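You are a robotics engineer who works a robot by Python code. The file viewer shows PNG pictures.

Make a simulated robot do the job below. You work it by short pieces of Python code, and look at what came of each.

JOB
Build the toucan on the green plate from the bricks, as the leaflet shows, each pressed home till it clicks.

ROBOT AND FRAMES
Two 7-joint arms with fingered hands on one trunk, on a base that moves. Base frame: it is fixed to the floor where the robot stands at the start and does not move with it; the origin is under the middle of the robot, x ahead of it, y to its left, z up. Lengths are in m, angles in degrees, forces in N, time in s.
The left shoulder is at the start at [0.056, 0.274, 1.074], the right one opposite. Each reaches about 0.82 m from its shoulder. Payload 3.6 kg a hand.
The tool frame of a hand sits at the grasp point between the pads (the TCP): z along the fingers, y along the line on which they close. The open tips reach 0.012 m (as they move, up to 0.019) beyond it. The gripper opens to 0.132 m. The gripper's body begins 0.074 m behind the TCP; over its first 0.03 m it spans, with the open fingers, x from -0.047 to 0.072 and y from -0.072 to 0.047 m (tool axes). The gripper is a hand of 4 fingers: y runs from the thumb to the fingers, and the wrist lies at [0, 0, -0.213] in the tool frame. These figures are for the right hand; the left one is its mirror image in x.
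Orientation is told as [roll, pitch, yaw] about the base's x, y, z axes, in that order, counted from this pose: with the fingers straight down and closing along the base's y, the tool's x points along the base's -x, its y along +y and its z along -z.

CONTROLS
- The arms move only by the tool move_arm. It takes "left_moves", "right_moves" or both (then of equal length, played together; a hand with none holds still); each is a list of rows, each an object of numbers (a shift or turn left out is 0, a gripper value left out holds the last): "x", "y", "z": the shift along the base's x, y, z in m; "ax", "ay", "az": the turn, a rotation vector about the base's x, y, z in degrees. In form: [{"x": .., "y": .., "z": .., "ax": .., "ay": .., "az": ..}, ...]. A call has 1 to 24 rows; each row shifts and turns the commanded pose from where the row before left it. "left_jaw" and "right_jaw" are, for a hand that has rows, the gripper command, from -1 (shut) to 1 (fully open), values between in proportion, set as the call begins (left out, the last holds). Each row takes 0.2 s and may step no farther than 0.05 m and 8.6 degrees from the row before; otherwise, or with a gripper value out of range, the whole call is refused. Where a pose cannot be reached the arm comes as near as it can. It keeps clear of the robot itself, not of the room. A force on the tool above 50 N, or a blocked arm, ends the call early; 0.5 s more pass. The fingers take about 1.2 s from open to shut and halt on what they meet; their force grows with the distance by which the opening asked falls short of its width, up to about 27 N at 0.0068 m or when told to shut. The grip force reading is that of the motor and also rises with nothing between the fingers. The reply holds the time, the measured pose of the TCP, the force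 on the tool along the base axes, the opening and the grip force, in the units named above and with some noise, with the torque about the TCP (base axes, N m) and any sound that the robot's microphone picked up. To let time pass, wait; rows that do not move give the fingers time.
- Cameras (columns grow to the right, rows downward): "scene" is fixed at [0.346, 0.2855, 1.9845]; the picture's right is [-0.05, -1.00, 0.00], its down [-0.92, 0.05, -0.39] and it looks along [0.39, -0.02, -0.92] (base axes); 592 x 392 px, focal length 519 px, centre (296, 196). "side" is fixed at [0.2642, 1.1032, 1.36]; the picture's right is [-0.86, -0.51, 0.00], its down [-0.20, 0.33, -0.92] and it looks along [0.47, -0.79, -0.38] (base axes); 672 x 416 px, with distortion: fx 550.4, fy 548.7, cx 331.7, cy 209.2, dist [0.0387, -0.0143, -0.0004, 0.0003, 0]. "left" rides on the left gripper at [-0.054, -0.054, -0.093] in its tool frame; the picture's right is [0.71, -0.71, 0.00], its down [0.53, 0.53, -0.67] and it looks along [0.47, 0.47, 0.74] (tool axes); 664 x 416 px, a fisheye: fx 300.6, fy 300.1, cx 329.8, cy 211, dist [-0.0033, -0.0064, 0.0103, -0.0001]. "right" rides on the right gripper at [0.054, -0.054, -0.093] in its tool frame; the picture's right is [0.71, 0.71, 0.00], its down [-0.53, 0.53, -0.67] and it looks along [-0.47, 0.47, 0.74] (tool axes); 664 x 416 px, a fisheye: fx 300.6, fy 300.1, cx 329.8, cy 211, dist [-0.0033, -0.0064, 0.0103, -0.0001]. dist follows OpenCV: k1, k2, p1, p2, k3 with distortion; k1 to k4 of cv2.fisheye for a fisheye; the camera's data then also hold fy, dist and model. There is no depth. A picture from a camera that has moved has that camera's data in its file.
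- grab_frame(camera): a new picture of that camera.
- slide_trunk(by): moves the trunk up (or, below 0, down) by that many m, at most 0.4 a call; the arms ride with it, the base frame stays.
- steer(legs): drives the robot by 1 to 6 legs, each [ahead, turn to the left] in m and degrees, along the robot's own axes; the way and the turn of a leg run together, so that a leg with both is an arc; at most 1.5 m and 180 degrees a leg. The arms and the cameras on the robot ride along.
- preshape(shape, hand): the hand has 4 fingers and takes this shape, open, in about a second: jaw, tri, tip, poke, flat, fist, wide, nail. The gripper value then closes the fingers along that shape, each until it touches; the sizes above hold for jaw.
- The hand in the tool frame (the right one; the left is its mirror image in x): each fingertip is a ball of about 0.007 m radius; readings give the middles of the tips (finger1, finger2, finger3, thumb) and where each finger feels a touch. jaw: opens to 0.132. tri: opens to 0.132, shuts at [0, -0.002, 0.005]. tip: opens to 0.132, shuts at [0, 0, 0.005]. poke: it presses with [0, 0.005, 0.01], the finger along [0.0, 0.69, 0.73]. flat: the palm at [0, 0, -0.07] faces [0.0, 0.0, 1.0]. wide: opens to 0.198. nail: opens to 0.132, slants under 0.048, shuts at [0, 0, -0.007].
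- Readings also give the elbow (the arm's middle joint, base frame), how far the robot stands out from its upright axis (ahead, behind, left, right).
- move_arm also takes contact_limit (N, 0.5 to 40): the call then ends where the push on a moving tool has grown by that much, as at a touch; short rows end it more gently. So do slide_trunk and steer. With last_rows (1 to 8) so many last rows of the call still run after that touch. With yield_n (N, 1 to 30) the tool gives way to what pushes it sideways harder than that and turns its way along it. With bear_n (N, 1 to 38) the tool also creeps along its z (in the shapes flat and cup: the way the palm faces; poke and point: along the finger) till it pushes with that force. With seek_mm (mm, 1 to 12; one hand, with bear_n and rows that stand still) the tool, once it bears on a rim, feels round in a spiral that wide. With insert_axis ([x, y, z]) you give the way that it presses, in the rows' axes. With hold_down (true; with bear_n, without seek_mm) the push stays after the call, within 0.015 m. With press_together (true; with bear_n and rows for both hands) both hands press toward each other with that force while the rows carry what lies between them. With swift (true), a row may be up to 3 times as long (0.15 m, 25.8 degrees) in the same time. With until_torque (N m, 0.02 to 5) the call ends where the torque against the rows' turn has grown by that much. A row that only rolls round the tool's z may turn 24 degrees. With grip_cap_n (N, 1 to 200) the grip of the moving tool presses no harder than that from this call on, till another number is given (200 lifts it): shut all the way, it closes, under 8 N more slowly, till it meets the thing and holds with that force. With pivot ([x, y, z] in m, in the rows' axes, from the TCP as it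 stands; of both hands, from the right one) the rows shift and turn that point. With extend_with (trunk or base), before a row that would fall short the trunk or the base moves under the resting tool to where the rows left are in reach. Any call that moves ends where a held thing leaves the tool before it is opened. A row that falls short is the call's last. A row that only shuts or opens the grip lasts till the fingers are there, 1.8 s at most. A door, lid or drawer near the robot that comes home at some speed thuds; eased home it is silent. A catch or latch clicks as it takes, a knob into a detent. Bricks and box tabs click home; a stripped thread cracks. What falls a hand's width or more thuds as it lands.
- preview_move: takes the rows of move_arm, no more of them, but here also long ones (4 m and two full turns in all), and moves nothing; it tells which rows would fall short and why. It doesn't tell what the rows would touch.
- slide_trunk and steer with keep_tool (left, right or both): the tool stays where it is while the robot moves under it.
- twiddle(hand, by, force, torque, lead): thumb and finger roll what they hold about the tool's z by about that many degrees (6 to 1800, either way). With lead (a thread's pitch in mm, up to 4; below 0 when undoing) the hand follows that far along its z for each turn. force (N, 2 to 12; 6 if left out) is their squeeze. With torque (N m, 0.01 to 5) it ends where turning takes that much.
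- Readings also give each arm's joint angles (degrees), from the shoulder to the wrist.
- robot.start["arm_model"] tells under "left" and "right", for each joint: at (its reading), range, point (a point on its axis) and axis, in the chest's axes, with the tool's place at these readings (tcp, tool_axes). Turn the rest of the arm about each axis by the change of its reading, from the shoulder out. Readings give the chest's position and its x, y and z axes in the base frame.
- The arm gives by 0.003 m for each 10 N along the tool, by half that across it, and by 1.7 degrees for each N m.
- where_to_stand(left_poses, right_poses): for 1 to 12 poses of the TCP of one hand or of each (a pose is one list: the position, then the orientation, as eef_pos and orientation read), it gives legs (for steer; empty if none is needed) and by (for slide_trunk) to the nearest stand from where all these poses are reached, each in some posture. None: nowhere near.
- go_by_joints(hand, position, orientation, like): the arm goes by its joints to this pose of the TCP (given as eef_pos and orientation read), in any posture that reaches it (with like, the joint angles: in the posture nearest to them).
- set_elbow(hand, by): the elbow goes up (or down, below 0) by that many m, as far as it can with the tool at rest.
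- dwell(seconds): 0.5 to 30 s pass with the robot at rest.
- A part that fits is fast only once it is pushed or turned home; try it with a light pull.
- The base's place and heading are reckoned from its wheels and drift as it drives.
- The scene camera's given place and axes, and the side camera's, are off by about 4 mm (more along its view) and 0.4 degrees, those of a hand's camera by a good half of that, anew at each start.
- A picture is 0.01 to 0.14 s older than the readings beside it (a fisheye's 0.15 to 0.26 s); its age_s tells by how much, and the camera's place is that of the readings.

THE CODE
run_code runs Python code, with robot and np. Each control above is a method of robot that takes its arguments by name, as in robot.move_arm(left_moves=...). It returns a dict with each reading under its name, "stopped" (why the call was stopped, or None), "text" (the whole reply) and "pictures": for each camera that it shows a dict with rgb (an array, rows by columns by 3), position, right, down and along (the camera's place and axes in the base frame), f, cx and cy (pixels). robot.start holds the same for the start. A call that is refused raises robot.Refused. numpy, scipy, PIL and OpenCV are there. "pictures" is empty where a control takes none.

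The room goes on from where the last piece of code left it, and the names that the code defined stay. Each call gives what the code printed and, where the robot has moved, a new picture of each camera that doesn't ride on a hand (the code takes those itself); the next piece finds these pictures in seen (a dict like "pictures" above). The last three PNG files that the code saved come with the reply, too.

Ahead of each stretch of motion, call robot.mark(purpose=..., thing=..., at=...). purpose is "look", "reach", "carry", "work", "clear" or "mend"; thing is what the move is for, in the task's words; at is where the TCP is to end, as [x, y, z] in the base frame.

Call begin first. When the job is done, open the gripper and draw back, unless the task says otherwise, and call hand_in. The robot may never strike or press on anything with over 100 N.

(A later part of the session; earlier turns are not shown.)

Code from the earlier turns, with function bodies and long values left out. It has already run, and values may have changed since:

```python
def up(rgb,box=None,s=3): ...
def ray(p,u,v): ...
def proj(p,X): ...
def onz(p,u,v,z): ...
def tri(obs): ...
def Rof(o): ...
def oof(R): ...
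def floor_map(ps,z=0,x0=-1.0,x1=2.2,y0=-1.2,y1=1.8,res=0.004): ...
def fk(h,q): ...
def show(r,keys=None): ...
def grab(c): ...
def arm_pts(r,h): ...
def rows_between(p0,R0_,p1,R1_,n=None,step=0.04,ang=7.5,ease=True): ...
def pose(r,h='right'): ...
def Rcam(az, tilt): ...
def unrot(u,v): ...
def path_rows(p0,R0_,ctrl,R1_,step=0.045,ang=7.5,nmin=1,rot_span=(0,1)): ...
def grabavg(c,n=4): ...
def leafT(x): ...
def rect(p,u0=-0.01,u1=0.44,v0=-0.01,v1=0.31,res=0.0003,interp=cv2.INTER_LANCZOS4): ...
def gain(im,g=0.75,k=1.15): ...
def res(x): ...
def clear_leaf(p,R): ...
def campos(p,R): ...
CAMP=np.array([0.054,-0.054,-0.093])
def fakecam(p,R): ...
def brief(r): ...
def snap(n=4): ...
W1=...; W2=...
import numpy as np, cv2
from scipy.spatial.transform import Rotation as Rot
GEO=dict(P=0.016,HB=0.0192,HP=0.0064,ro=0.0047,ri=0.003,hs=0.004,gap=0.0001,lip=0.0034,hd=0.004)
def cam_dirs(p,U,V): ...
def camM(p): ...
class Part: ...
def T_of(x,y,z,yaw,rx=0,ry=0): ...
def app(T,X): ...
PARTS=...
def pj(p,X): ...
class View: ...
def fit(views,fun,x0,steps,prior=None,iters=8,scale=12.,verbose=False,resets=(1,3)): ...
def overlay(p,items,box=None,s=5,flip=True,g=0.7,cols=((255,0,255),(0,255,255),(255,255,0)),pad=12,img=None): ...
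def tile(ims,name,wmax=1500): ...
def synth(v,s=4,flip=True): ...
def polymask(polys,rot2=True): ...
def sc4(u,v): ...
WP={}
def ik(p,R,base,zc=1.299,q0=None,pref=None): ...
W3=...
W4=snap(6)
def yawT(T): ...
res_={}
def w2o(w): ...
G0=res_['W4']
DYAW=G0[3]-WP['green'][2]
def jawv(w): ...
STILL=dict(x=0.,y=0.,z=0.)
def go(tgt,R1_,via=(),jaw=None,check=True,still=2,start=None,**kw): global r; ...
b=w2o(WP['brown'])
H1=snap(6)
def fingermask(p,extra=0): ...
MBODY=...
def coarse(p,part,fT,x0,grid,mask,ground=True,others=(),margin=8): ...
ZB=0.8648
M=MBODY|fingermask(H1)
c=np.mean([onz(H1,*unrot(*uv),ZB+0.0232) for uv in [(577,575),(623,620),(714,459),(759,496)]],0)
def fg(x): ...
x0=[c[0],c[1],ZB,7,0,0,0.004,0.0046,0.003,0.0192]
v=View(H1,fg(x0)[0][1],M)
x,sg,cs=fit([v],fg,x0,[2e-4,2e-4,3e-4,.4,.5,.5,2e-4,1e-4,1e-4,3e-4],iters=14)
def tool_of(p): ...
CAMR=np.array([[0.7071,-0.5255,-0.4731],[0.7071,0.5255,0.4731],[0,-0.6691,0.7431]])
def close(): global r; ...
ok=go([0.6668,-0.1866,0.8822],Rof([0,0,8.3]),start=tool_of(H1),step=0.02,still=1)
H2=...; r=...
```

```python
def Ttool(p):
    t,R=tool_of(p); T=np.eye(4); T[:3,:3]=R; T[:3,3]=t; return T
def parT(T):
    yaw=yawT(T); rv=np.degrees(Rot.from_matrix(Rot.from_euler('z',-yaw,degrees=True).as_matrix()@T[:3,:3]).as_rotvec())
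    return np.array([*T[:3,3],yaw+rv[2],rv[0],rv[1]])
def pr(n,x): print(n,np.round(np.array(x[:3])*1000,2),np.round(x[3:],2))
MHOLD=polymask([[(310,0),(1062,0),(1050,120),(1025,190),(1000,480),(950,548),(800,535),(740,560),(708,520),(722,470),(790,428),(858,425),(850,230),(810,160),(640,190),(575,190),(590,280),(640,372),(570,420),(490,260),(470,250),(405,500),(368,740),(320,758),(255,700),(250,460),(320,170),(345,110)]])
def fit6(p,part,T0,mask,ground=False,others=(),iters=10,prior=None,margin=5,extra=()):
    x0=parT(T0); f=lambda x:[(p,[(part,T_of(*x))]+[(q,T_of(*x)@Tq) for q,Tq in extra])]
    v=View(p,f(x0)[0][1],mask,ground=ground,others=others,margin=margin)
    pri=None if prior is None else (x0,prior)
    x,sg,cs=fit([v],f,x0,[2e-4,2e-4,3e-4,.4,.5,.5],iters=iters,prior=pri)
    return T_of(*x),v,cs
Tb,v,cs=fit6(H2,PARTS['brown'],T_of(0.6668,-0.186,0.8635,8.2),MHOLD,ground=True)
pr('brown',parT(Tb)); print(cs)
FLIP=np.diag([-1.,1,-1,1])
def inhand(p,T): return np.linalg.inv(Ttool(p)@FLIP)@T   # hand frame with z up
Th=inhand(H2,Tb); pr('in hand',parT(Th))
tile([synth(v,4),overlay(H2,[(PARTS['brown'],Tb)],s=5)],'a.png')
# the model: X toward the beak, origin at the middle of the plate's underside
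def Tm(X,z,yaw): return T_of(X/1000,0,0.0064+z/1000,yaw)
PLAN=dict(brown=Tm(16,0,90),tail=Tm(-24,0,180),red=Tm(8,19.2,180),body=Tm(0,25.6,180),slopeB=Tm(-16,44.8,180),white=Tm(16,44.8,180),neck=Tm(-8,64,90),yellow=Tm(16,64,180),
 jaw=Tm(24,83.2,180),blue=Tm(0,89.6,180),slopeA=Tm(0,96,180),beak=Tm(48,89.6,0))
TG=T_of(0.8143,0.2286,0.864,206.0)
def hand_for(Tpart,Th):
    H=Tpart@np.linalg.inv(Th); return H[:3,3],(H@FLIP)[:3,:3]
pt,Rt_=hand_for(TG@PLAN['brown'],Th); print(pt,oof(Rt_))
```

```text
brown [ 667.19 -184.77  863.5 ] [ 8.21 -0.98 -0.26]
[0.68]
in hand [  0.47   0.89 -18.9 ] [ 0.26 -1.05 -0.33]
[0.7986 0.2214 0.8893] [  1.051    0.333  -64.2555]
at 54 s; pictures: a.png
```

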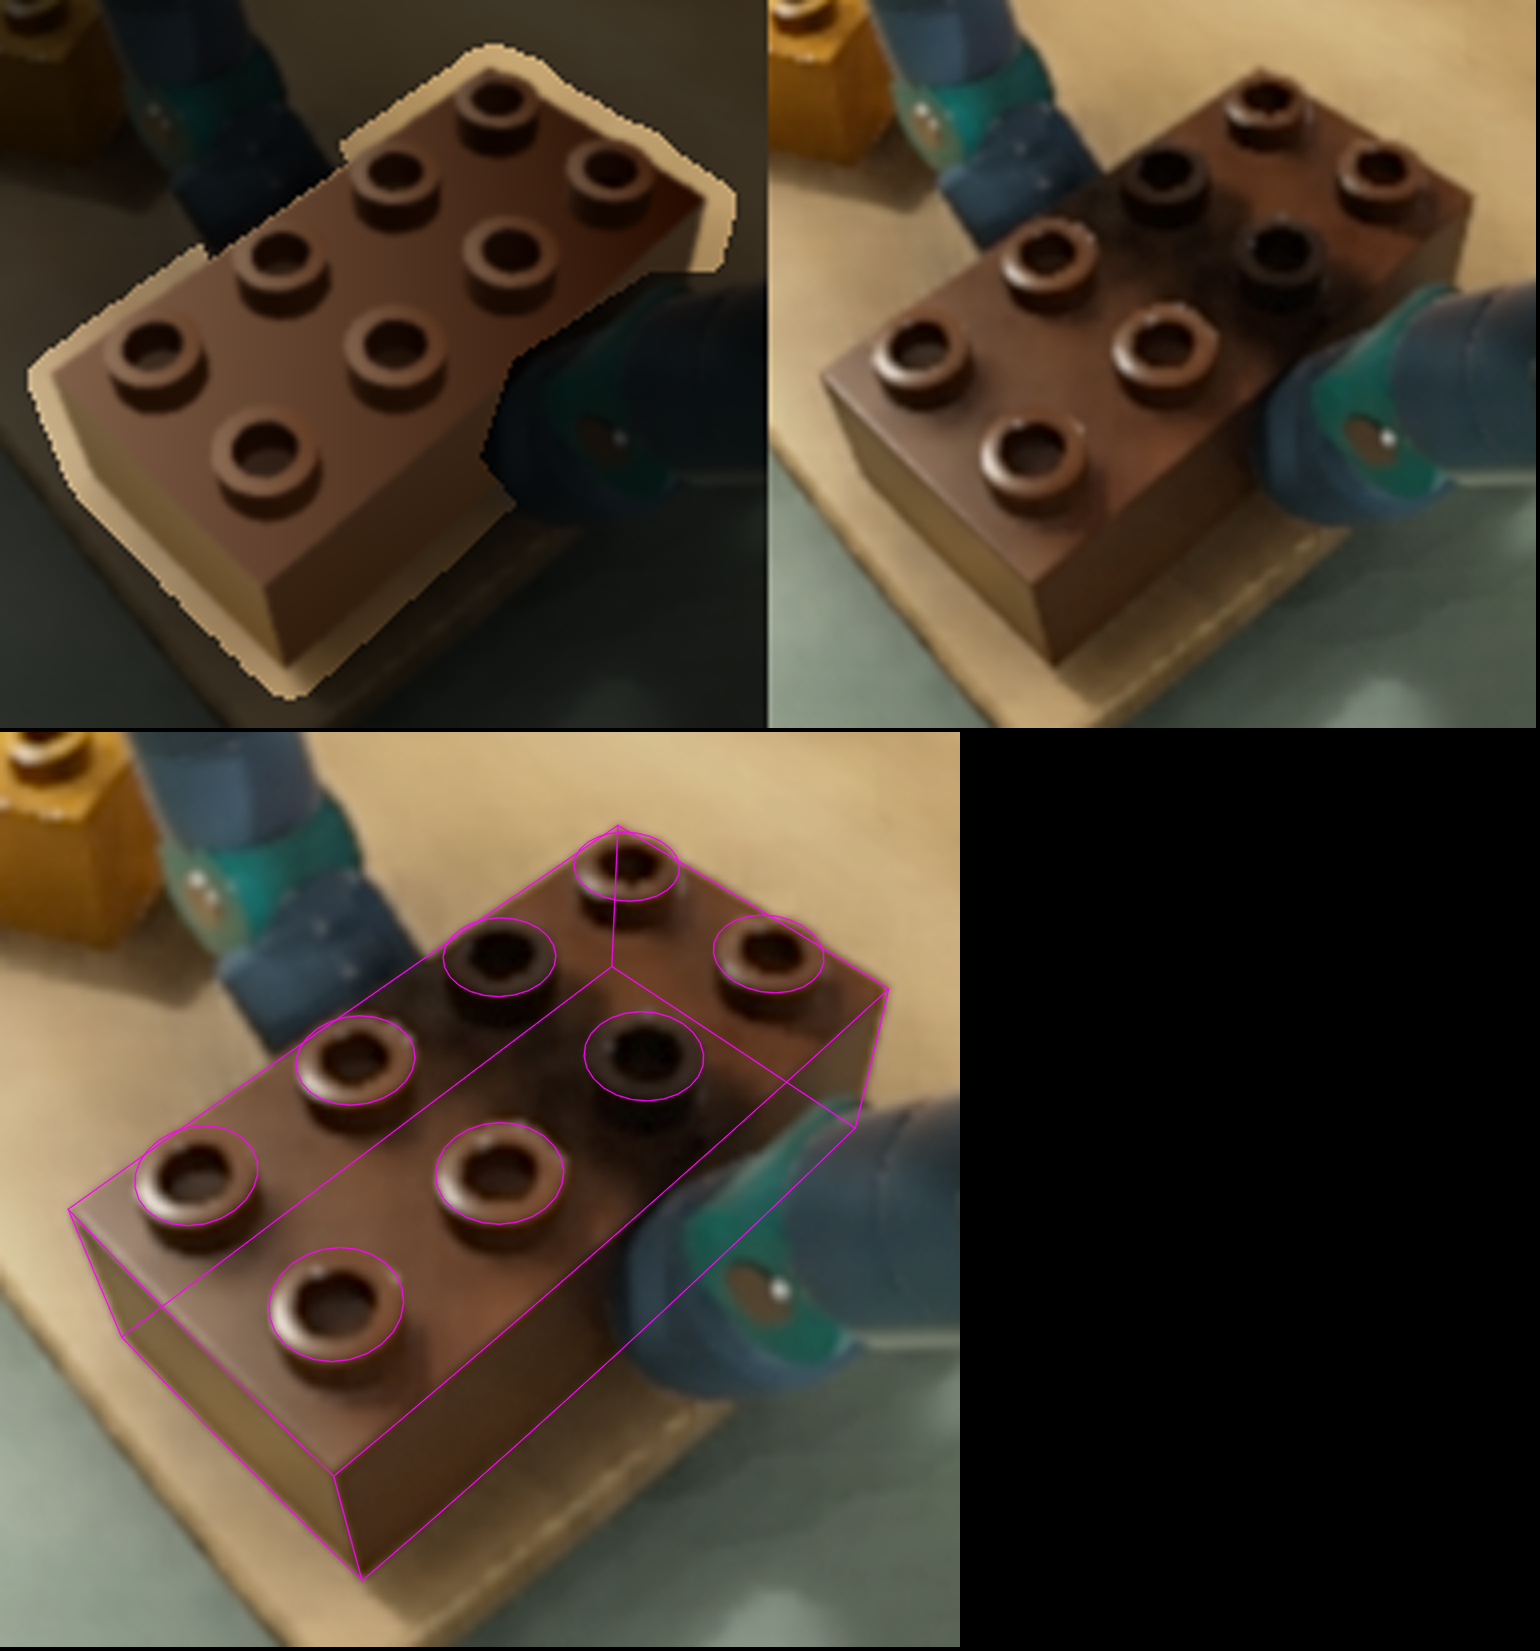

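```python
robot.mark(purpose='carry',thing='brown 2x4 brick',at=list(map(float,pt)))
p0,R_0=tool_of(H2)
tg=pt+[0,0,0.013]
ok=go(tg,Rof([0,0,-64.25]),via=[p0+[0,0,0.10],tg+[0,0,0.09]],start=(p0,R_0),rot_span=(0.08,0.9),still=3)
H3=snap(6); print(tool_of(H3)[0],oof(tool_of(H3)[1]),tg)
up(H3['rgb'][::-1,::-1].copy(),None,2).save('a.png')
```

```text
time 58.0 | eef_pos [0.7961, 0.222, 0.904] | orientation [0.0, -0.2, -63.7] | ft_force [0.0, 0.7, 0.1] | moment [-0.01, -0.01, 0.0] | width 0.0278 | grasp_force 27.1 | joint angles [36.7, 38.9, -19.5, 63.4, 45.7, -92.6, 36.8] | elbow [0.6465, -0.0259, 1.128]
   >> right_mean force: [0.29, 0.28, 0.04]
   >> right_touch: [-, [-0.0001, 0.016, 0.0044], -, [-0.0001, -0.0153, 0.0034]]
   >> right joints allow a turn about the tool's z of: [180.0, -220.0]
[0.7968 0.2223 0.904 ] [ -0.2411  -0.0929 -63.742 ] [0.7986 0.2214 0.9023]
at 58 s; pictures: scene, side, a.png
```

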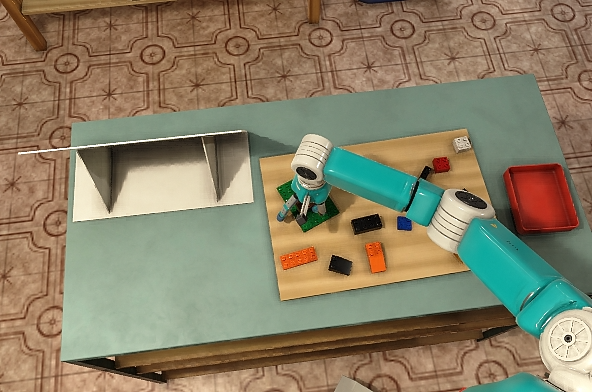

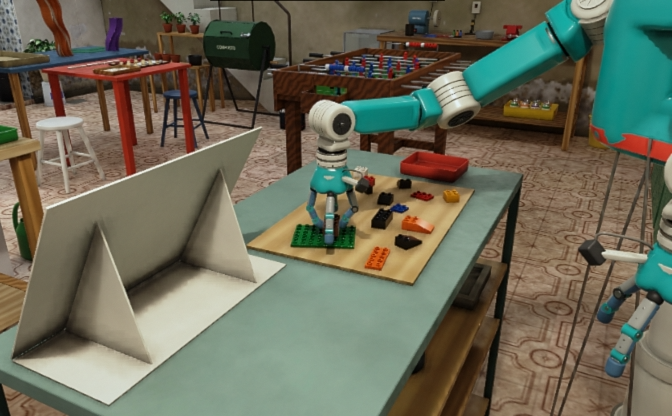

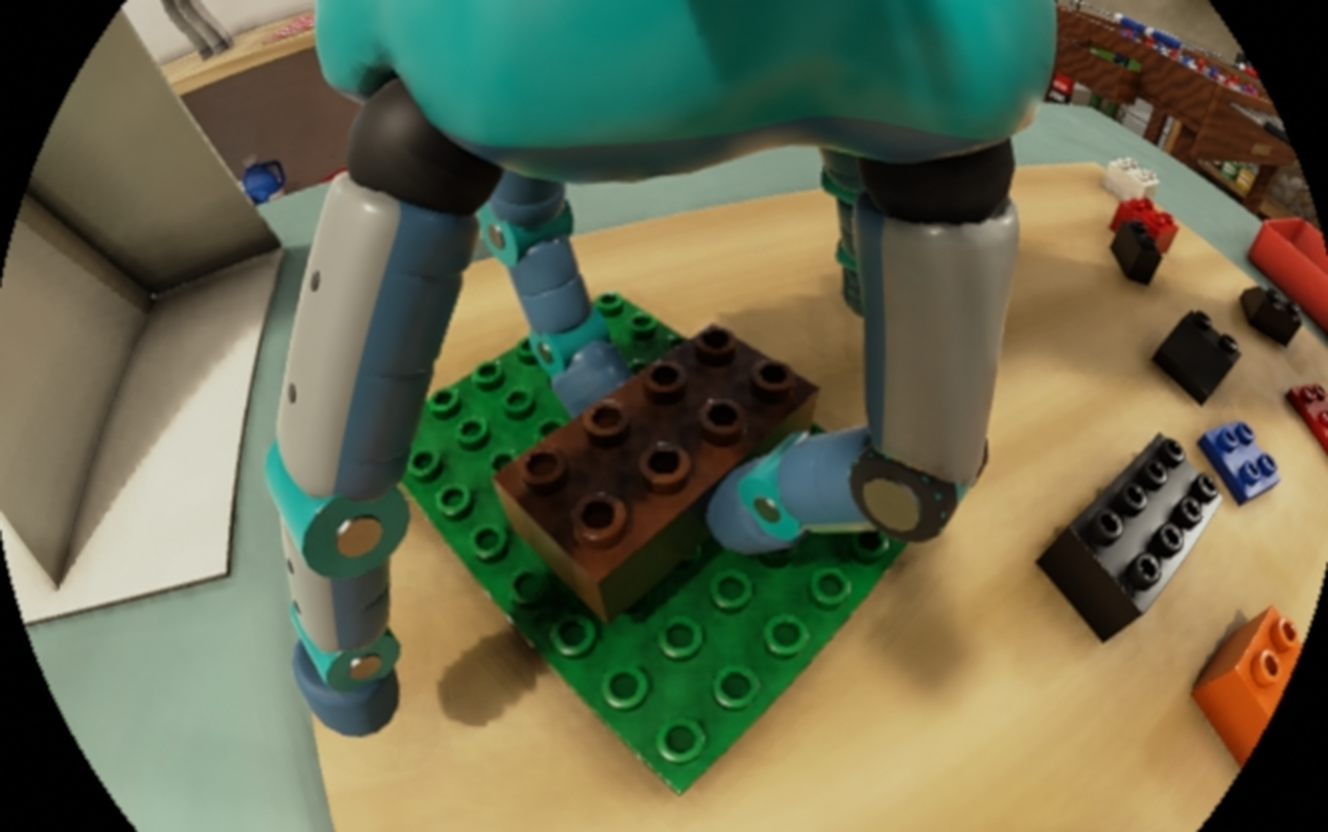

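```python
print(r['right_fingertips'])
MHOLD=polymask([[(310,0),(1062,0),(1050,120),(1025,190),(1000,480),(950,548),(800,542),(740,560),(702,520),(718,470),(790,428),(858,422),(830,300),(810,160),(640,190),(580,190),(592,280),(640,372),(570,420),(490,270),(470,260),(415,500),(405,740),(320,758),(255,700),(250,460),(320,170),(345,110)]])
Tb,vb,cs=fit6(H3,PARTS['brown'],Ttool(H3)@FLIP@Th,MHOLD); print(cs); pr('brown',parT(Tb)); pr('in hand',parT(inhand(H3,Tb)))
Tg3,vg,cs=fit6(H3,PARTS['green'],TG,MHOLD,ground=True,others=[(PARTS['brown'],Tb)],iters=14); print(cs); pr('green',parT(Tg3))
pr('rel to seat',parT(np.linalg.inv(Tg3@PLAN['brown'])@Tb))
tile([synth(vb,3),synth(vg,2),overlay(H3,[(PARTS['green'],Tg3),(PARTS['brown'],Tb)],s=4)],'a.png')
```

```text
[[0.0784, 0.0009, 0.0027], [0.0004, 0.0186, 0.0048], [-0.0782, 0.0005, 0.0028], [0.0004, -0.0183, 0.004]]
[0.527]
brown [797.23 222.28 885.5 ] [-63.42  -1.6   -0.03]
in hand [  0.12   0.44 -18.46] [ 0.33 -1.36  0.07]
[0.545]
green [812.82 225.73 864.11] [-154.     -0.39    0.02]
rel to seat [-3.88  0.48 14.97] [ 0.57 -1.62 -0.42]
at 58 s; pictures: none, as the robot has not moved
```

View /workdir/runs/start0/a.png

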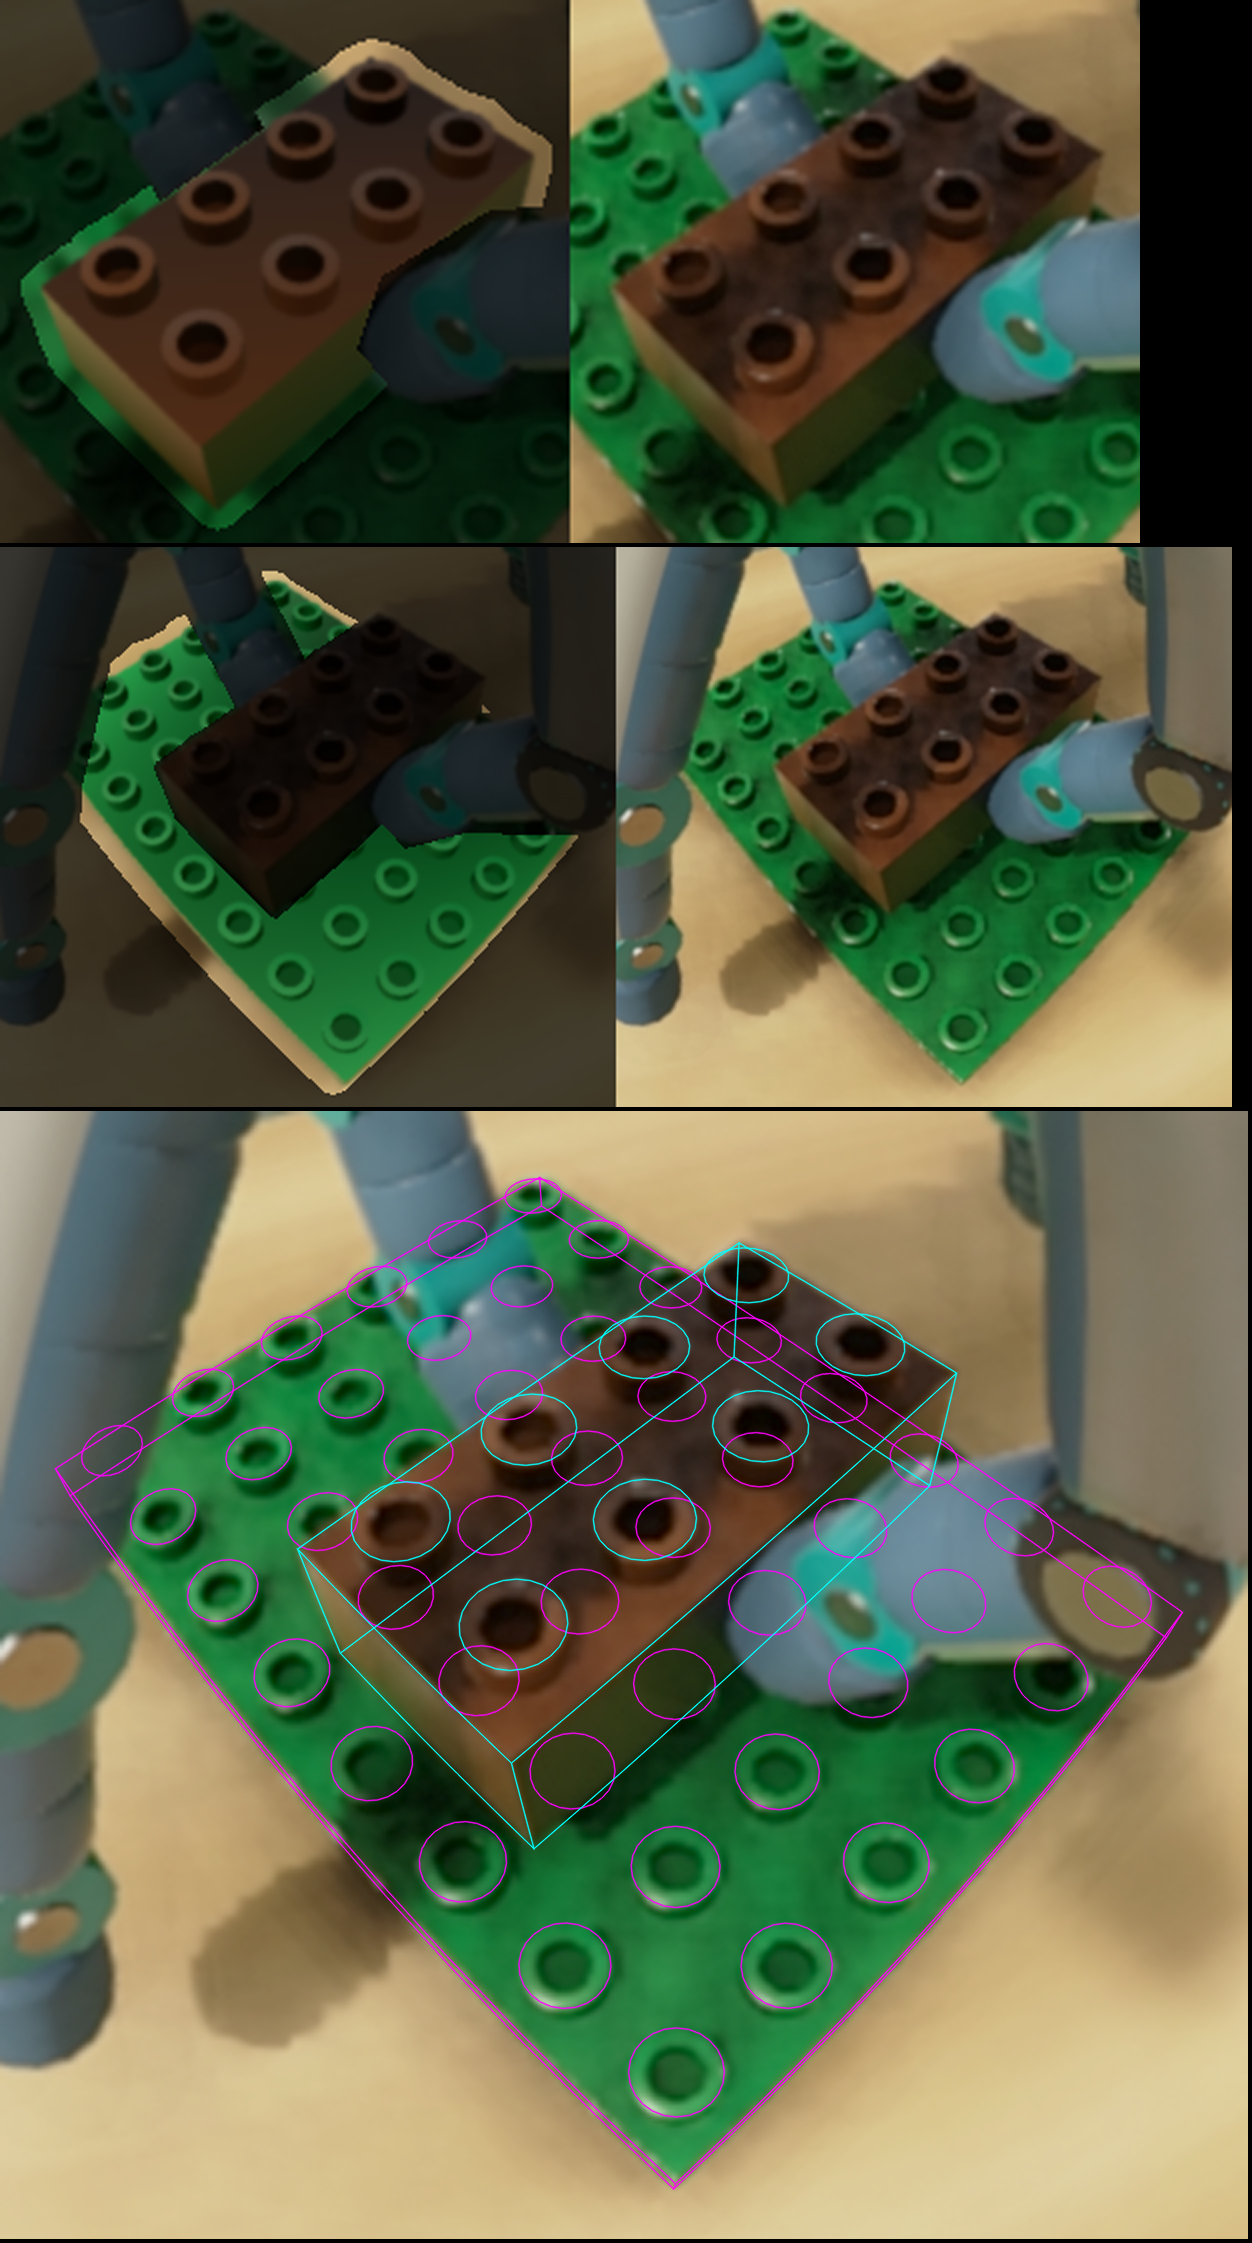

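```python
def nudge(p,Tnow,Tgoal,n=2,still=3,**kw):
    global r
    Tt=Ttool(p); T2=Tgoal@np.linalg.inv(Tnow)@Tt
    rows=rows_between(Tt[:3,3],Tt[:3,:3],T2[:3,3],T2[:3,:3],n=n,ease=False)
    print('shift',np.round((T2[:3,3]-Tt[:3,3])*1000,2),'turn',np.round(np.degrees(Rot.from_matrix(T2[:3,:3]@Tt[:3,:3].T).as_rotvec()),2))
    r=robot.move_arm(right_moves=rows+[STILL]*still,**kw); brief(r)
    return T2
def level(T,k=1.0):
    x=parT(T); x[4:]*=(1-k); return T_of(*x)
robot.mark(purpose='carry',thing='brown 2x4 brick',at=[0.7985,0.2188,0.889])
T2=nudge(H3,Tb,level(Tg3,0.5)@PLAN['brown']@T_of(0,0,0.007,0,-0.3,0),n=3)
H4=snap(6); print('tool err',(tool_of(H4)[0]-T2[:3,3])*1000, r['right_fingertips'])
Th=inhand(H3,Tb)
Tb,vb,cs=fit6(H4,PARTS['brown'],Ttool(H4)@FLIP@Th,MHOLD); print(cs); pr('in hand',parT(inhand(H4,Tb)))
Tg4,vg,cs=fit6(H4,PARTS['green'],Tg3,MHOLD,ground=True,others=[(PARTS['brown'],Tb)],iters=10); print(cs); pr('green',parT(Tg4))
pr('rel to seat',parT(np.linalg.inv(Tg4@PLAN['brown'])@Tb))
tile([overlay(H4,[(PARTS['green'],Tg4),(PARTS['brown'],Tb)],s=4)],'a.png')
```

```text
shift [ 0.89 -3.85 -8.01] turn [ 0.78 -1.07 -0.58]
time 59.4 | eef_pos [0.7971, 0.2182, 0.896] | orientation [1.2, 0.1, -64.7] | ft_force [0.2, 0.0, -0.3] | moment [0.02, -0.01, -0.02] | width 0.0278 | grasp_force 27.4 | joint angles [34.8, 39.1, -19.1, 64.9, 44.9, -90.9, 38.0] | elbow [0.6472, -0.035, 1.1206]
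   >> right_mean force: [0.28, 0.07, 0.18]
   >> right_touch: [-, [0.0001, 0.0158, 0.0056], -, [-0.0004, -0.0151, 0.0037]]
   >> right joints allow a turn about the tool's z of: [180.0, -220.0]
tool err [ 0.3877 -1.0578  0.7383] [[0.0784, 0.0009, 0.0027], [0.0004, 0.0186, 0.0048], [-0.0782, 0.0005, 0.0028], [0.0001, -0.0188, 0.0032]]
[0.53]
in hand [  0.03   0.5  -18.3 ] [ 0.37 -1.02  0.06]
[0.546]
green [813.5  225.09 864.21] [-153.9    -0.3     0.03]
rel to seat [ 0.09 -0.37  7.81] [-0.37  0.05 -0.07]
at 59 s; pictures: scene, side, a.png
```

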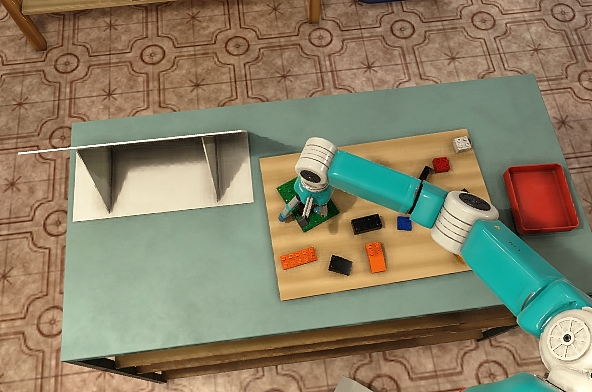

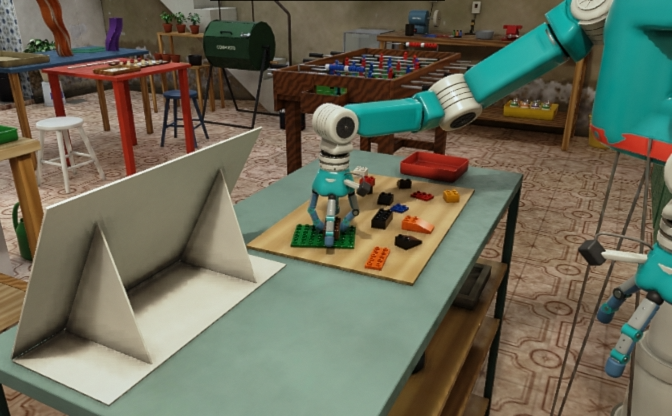

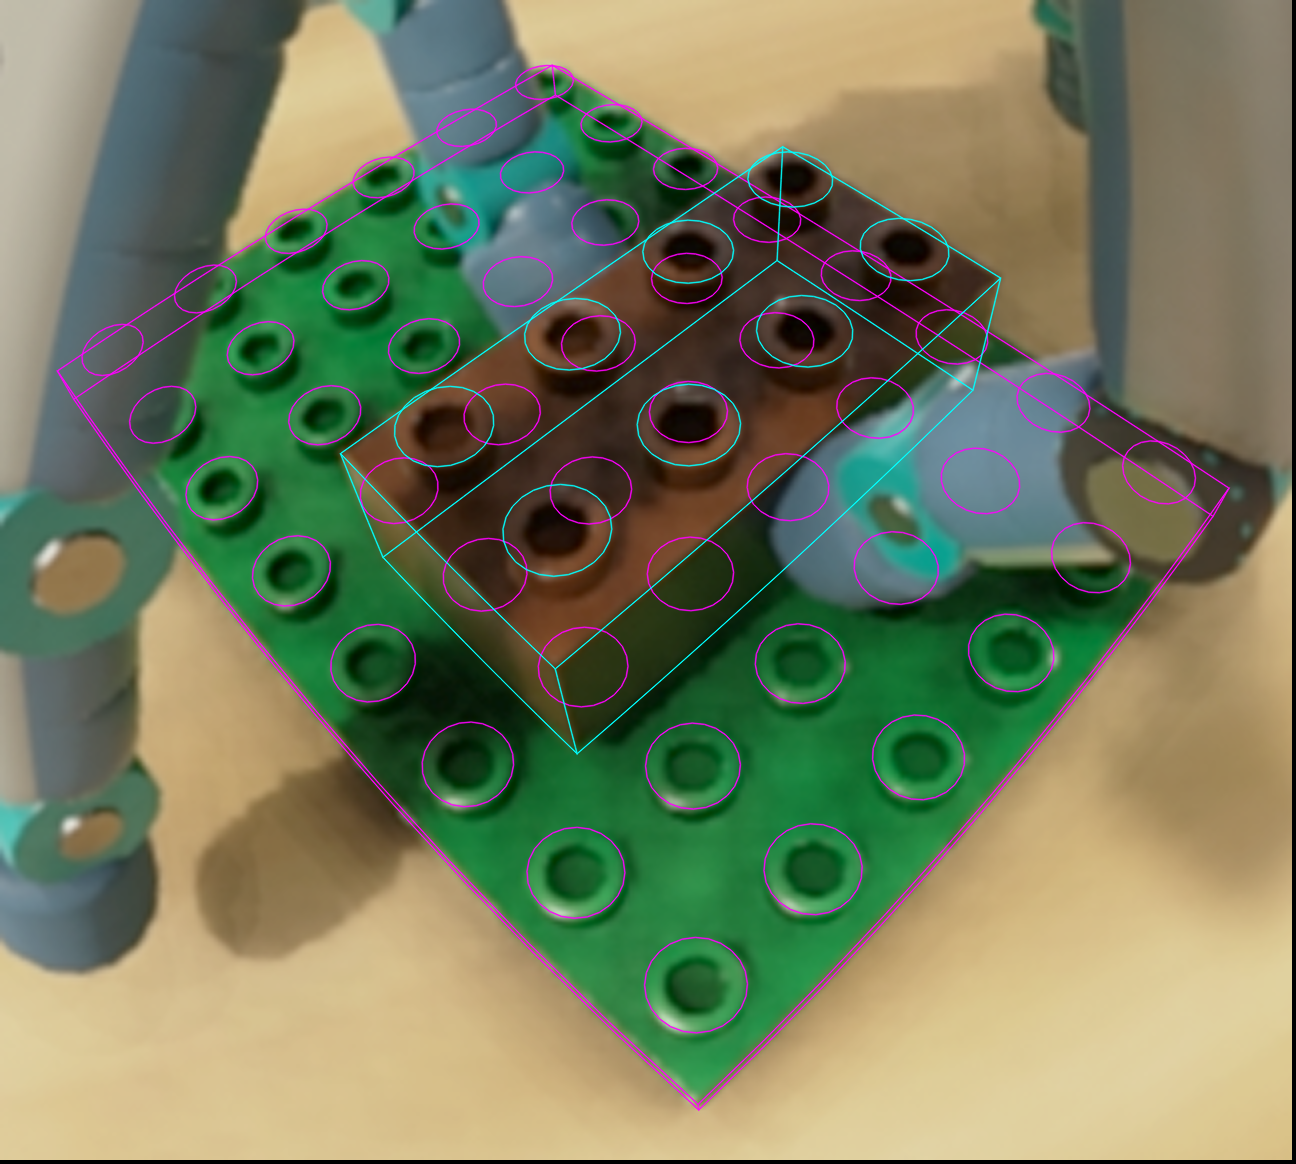

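```python
robot.mark(purpose='work',thing='brown 2x4 brick',at=[0.7985,0.2188,0.8885])
def seat_rows(p,Tnow,Tseat,z1,z2,dz=0.0015):
    Tt=Ttool(p); T2=Tseat@T_of(0,0,z1,0)@np.linalg.inv(Tnow)@Tt
    rows=rows_between(Tt[:3,3],Tt[:3,:3],T2[:3,3],T2[:3,:3],n=1,ease=False)
    n=int(np.ceil((z1-z2)/dz))
    return rows+[dict(z=-(z1-z2)/n)]*n
rows=seat_rows(H4,Tb,Tg4@PLAN['brown'],0.006,-0.001); print(rows[0],len(rows))
r=robot.move_arm(right_moves=rows,contact_limit=5); brief(r)
def measure(name,Th,Tg,n=6,others=(),git=8):
    p=snap(n)
    Tb,vb,cs=fit6(p,PARTS[name],Ttool(p)@FLIP@Th,MHOLD); pr('in hand',parT(inhand(p,Tb)))
    Tg2,vg,cs2=fit6(p,PARTS['green'],Tg,MHOLD,ground=True,others=[(PARTS[name],Tb)]+list(others),iters=git); pr('green',parT(Tg2)); print(cs,cs2)
    pr('rel to seat',parT(np.linalg.inv(Tg2@PLAN[name])@Tb))
    return p,Tb,Tg2
H5,Tb,Tg5=measure('brown',inhand(H4,Tb),Tg4)
```

```text
{'x': 0.0003104188858085166, 'y': 0.00023728938200229255, 'z': -0.001803754410225289, 'ax': 0.041463603695598046, 'ay': 0.07319573693380729, 'az': 0.37220269073811557} 6
time 61.1 | eef_pos [0.7979, 0.2174, 0.893] | orientation [1.1, 0.1, -64.2] | ft_force [-0.1, 0.8, 2.3] | moment [-0.02, 0.01, 0.01] | width 0.0277 | grasp_force 26.5 | joint angles [34.8, 38.9, -19.2, 64.2, 44.9, -90.3, 37.1] | elbow [0.6438, -0.0326, 1.1225]
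   >> right_touch: [-, [-0.001, 0.0155, 0.0055], -, [-0.0004, -0.0147, 0.0046]]
   >> right joints allow a turn about the tool's z of: [180.0, -220.0]
   >> stopped in row 6 (right hand): the force on the tool changed by as much as was asked; the commanded pose now lies on the row's line, as far along as the tool got
in hand [ -0.19  -0.3  -17.75] [ 0.41 -1.64  0.37]
green [812.16 224.72 864.86] [-153.96   -0.35    0.09]
[0.516] [0.55]
rel to seat [-0.33 -0.55  4.32] [ 0.17 -0.61  0.2 ]
at 61 s; pictures: scene, side
```

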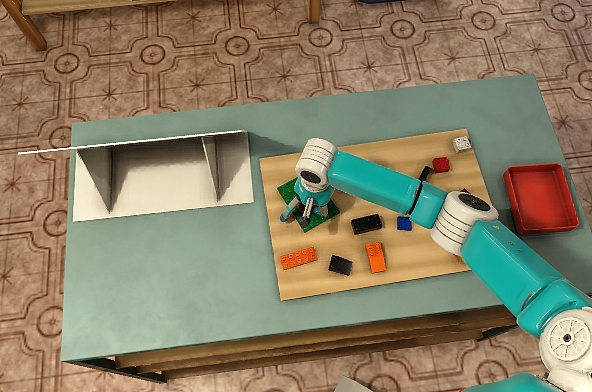

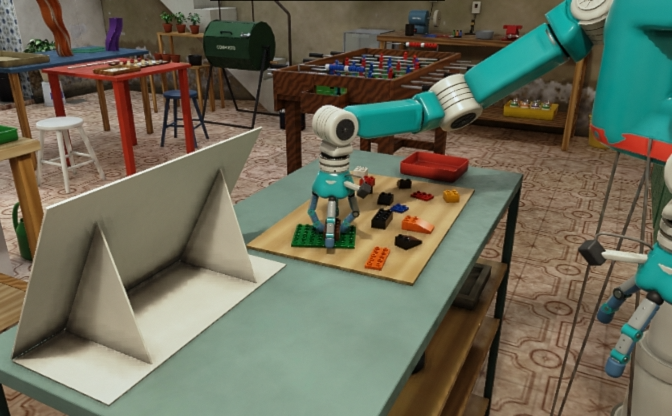

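```python
r=robot.move_arm(right_moves=[STILL]*3,bear_n=24,seek_mm=2,insert_axis=[0,0,-1]); brief(r); print(r['right_fingertips'])
H6,Tb,Tg6=measure('brown',inhand(H5,Tb),Tg5)
up(H6['rgb'][::-1,::-1].copy(),None,2).save('a.png')
```

```text
time 77.9 | eef_pos [0.7963, 0.2176, 0.8925] | orientation [1.1, 0.1, -64.2] | ft_force [0.8, -1.9, 2.8] | moment [0.03, 0.01, 0.0] | width 0.0288 | grasp_force 26.7 | joint angles [34.6, 38.5, -18.8, 64.3, 44.3, -90.6, 37.1] | elbow [0.6438, -0.0299, 1.1187]
   >> right_mean force: [-0.18, -0.56, 4.14]
   >> right_touch: [-, [-0.0007, 0.0156, 0.0042], -, [0.0, -0.0156, 0.0031]]
   >> right joints allow a turn about the tool's z of: [180.0, -220.0]
   >> the right tool went since the first touch: [-0.0017, 0.0004, -0.0002]
[[0.0747, 0.0, 0.0043], [-0.0008, 0.0186, 0.0037], [-0.0748, -0.0001, 0.0032], [0.0001, -0.0188, 0.0032]]
in hand [  0.06  -0.52 -17.24] [ 0.28 -0.65  0.27]
green [811.37 224.24 863.87] [-154.     -0.2     0.04]
[0.509] [0.572]
rel to seat [-0.35 -0.48  4.  ] [-0.01  0.42  0.11]
at 78 s; pictures: scene, side, a.png
```

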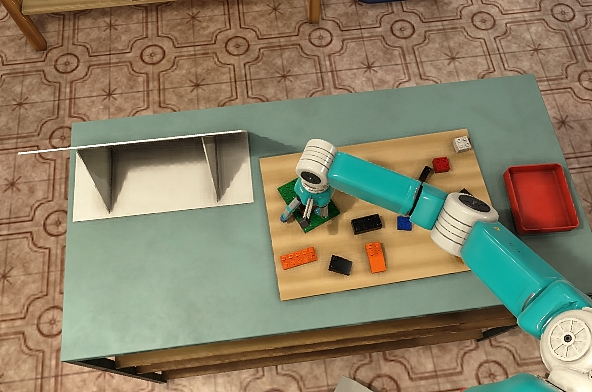

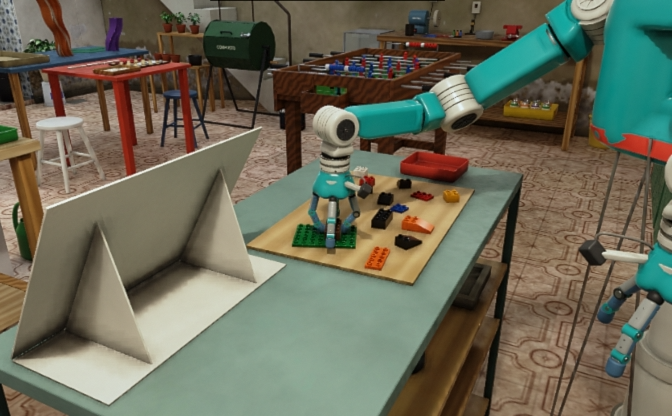

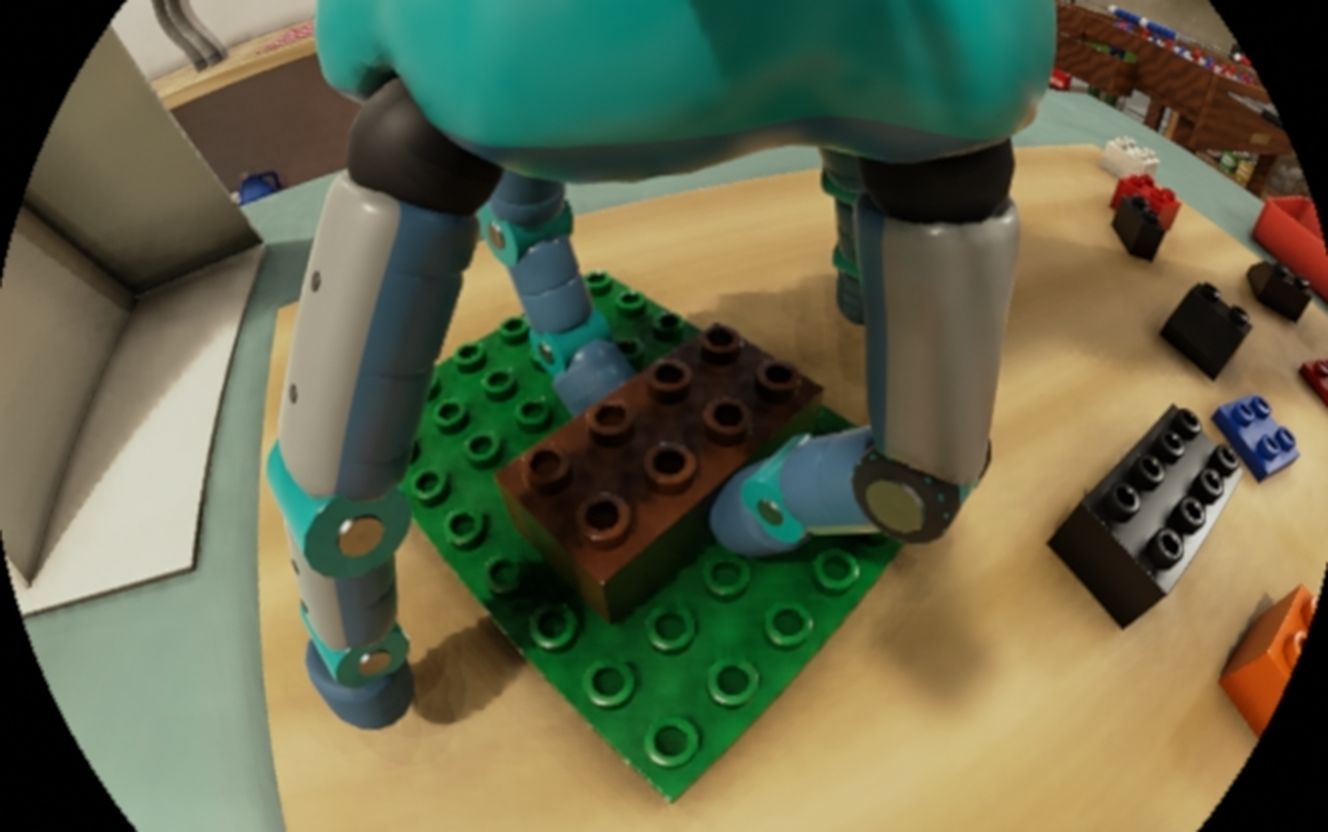

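```python
r=robot.move_arm(right_moves=[STILL]*6,bear_n=22); brief(r); print(r['right_fingertips'])
H7,Tb,Tg7=measure('brown',inhand(H6,Tb),Tg6)
up(H7['rgb'][::-1,::-1].copy(),(150,100,500,416),4).save('a.png')
```

```text
time 79.3 | eef_pos [0.7975, 0.2174, 0.8901] | orientation [1.4, 0.3, -64.3] | ft_force [-3.0, -3.1, 21.9] | moment [-0.07, 0.12, 0.01] | width 0.0308 | grasp_force 27.0 | joint angles [34.8, 38.1, -18.8, 63.0, 44.1, -89.6, 36.5] | elbow [0.6439, -0.0307, 1.1197]
   >> right_mean force: [-2.73, -3.3, 16.66]
   >> right_touch: [-, [0.0, 0.015, 0.0034], -, [-0.0004, -0.0173, 0.0037]]
   >> right joints allow a turn about the tool's z of: [180.0, -220.0]
[[0.0747, 0.0, 0.0043], [-0.0004, 0.0179, 0.0043], [-0.0748, -0.0001, 0.0032], [0.0002, -0.0184, 0.0034]]
in hand [  0.28  -0.73 -15.69] [ 0.34 -1.66  0.04]
green [811.4  225.06 863.67] [-153.92   -0.22    0.03]
[0.519] [0.554]
rel to seat [-0.12 -0.23  3.22] [ 0.07 -0.34  0.04]
at 79 s; pictures: scene, side, a.png
```

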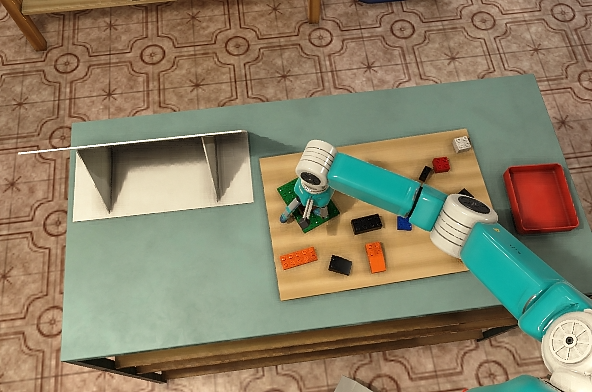

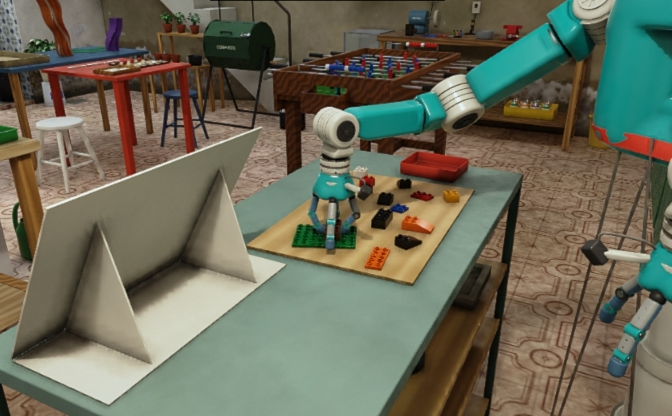

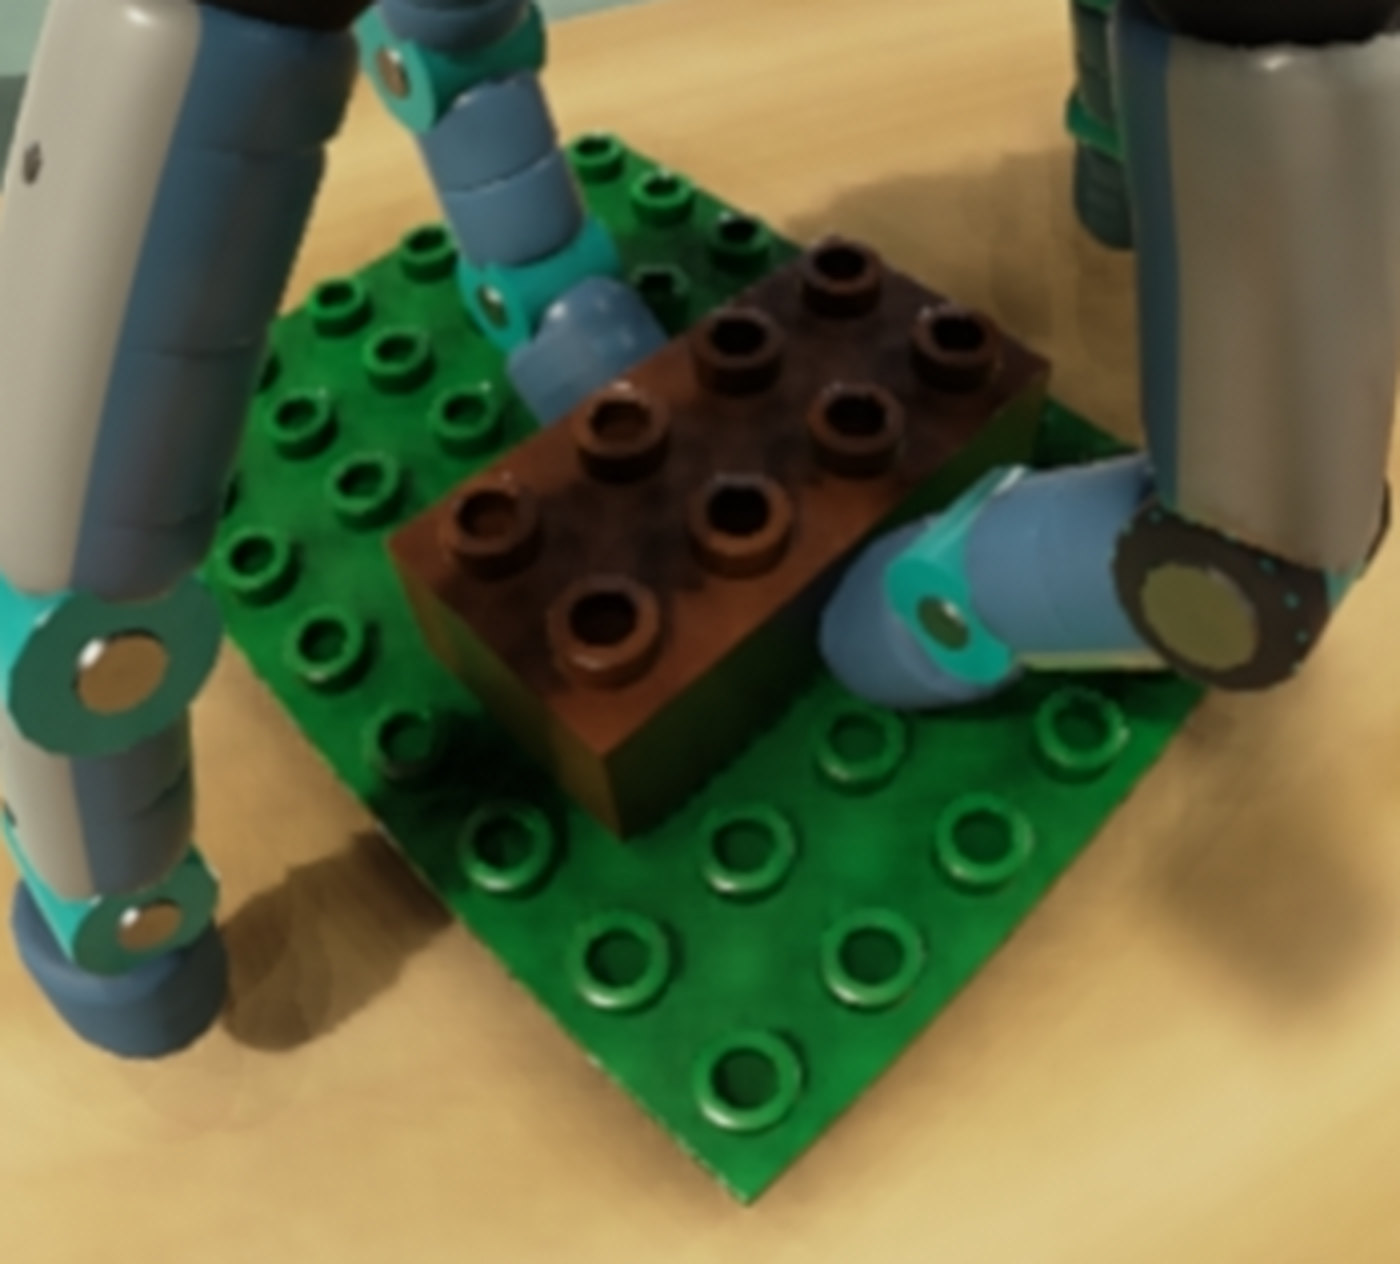

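```python
r=robot.move_arm(right_moves=[STILL]*6,bear_n=33); brief(r); print(r['right_fingertips'])
H8,Tb,Tg8=measure('brown',inhand(H7,Tb)@T_of(0,0,0.0005,0),Tg7)
up(H8['rgb'][::-1,::-1].copy(),(150,100,500,416),3).save('a.png')
```

```text
time 80.7 | eef_pos [0.7965, 0.2184, 0.8875] | orientation [1.5, 0.3, -64.2] | ft_force [-4.0, -5.1, 32.0] | moment [-0.15, 0.16, 0.02] | width 0.0321 | grasp_force 26.6 | joint angles [35.0, 37.9, -18.9, 62.3, 43.9, -89.1, 36.2] | elbow [0.6421, -0.0283, 1.1187]
   >> right_mean force: [-4.56, -5.34, 29.41]
   >> right_touch: [-, [-0.0008, 0.016, 0.0045], -, [-0.0009, -0.0171, 0.0047]]
   >> right joints allow a turn about the tool's z of: [180.0, -210.0]
[[0.0747, 0.0, 0.0043], [0.0003, 0.0186, 0.004], [-0.0748, -0.0001, 0.0032], [0.0002, -0.0184, 0.0034]]
in hand [  0.39  -0.39 -15.11] [ 0.37 -2.75  0.43]
green [810.99 223.97 863.81] [-153.89   -0.36    0.07]
[0.481] [0.542]
rel to seat [-0.15 -0.02  2.26] [ 0.1  -1.3   0.38]
at 81 s; pictures: scene, side, a.png
```

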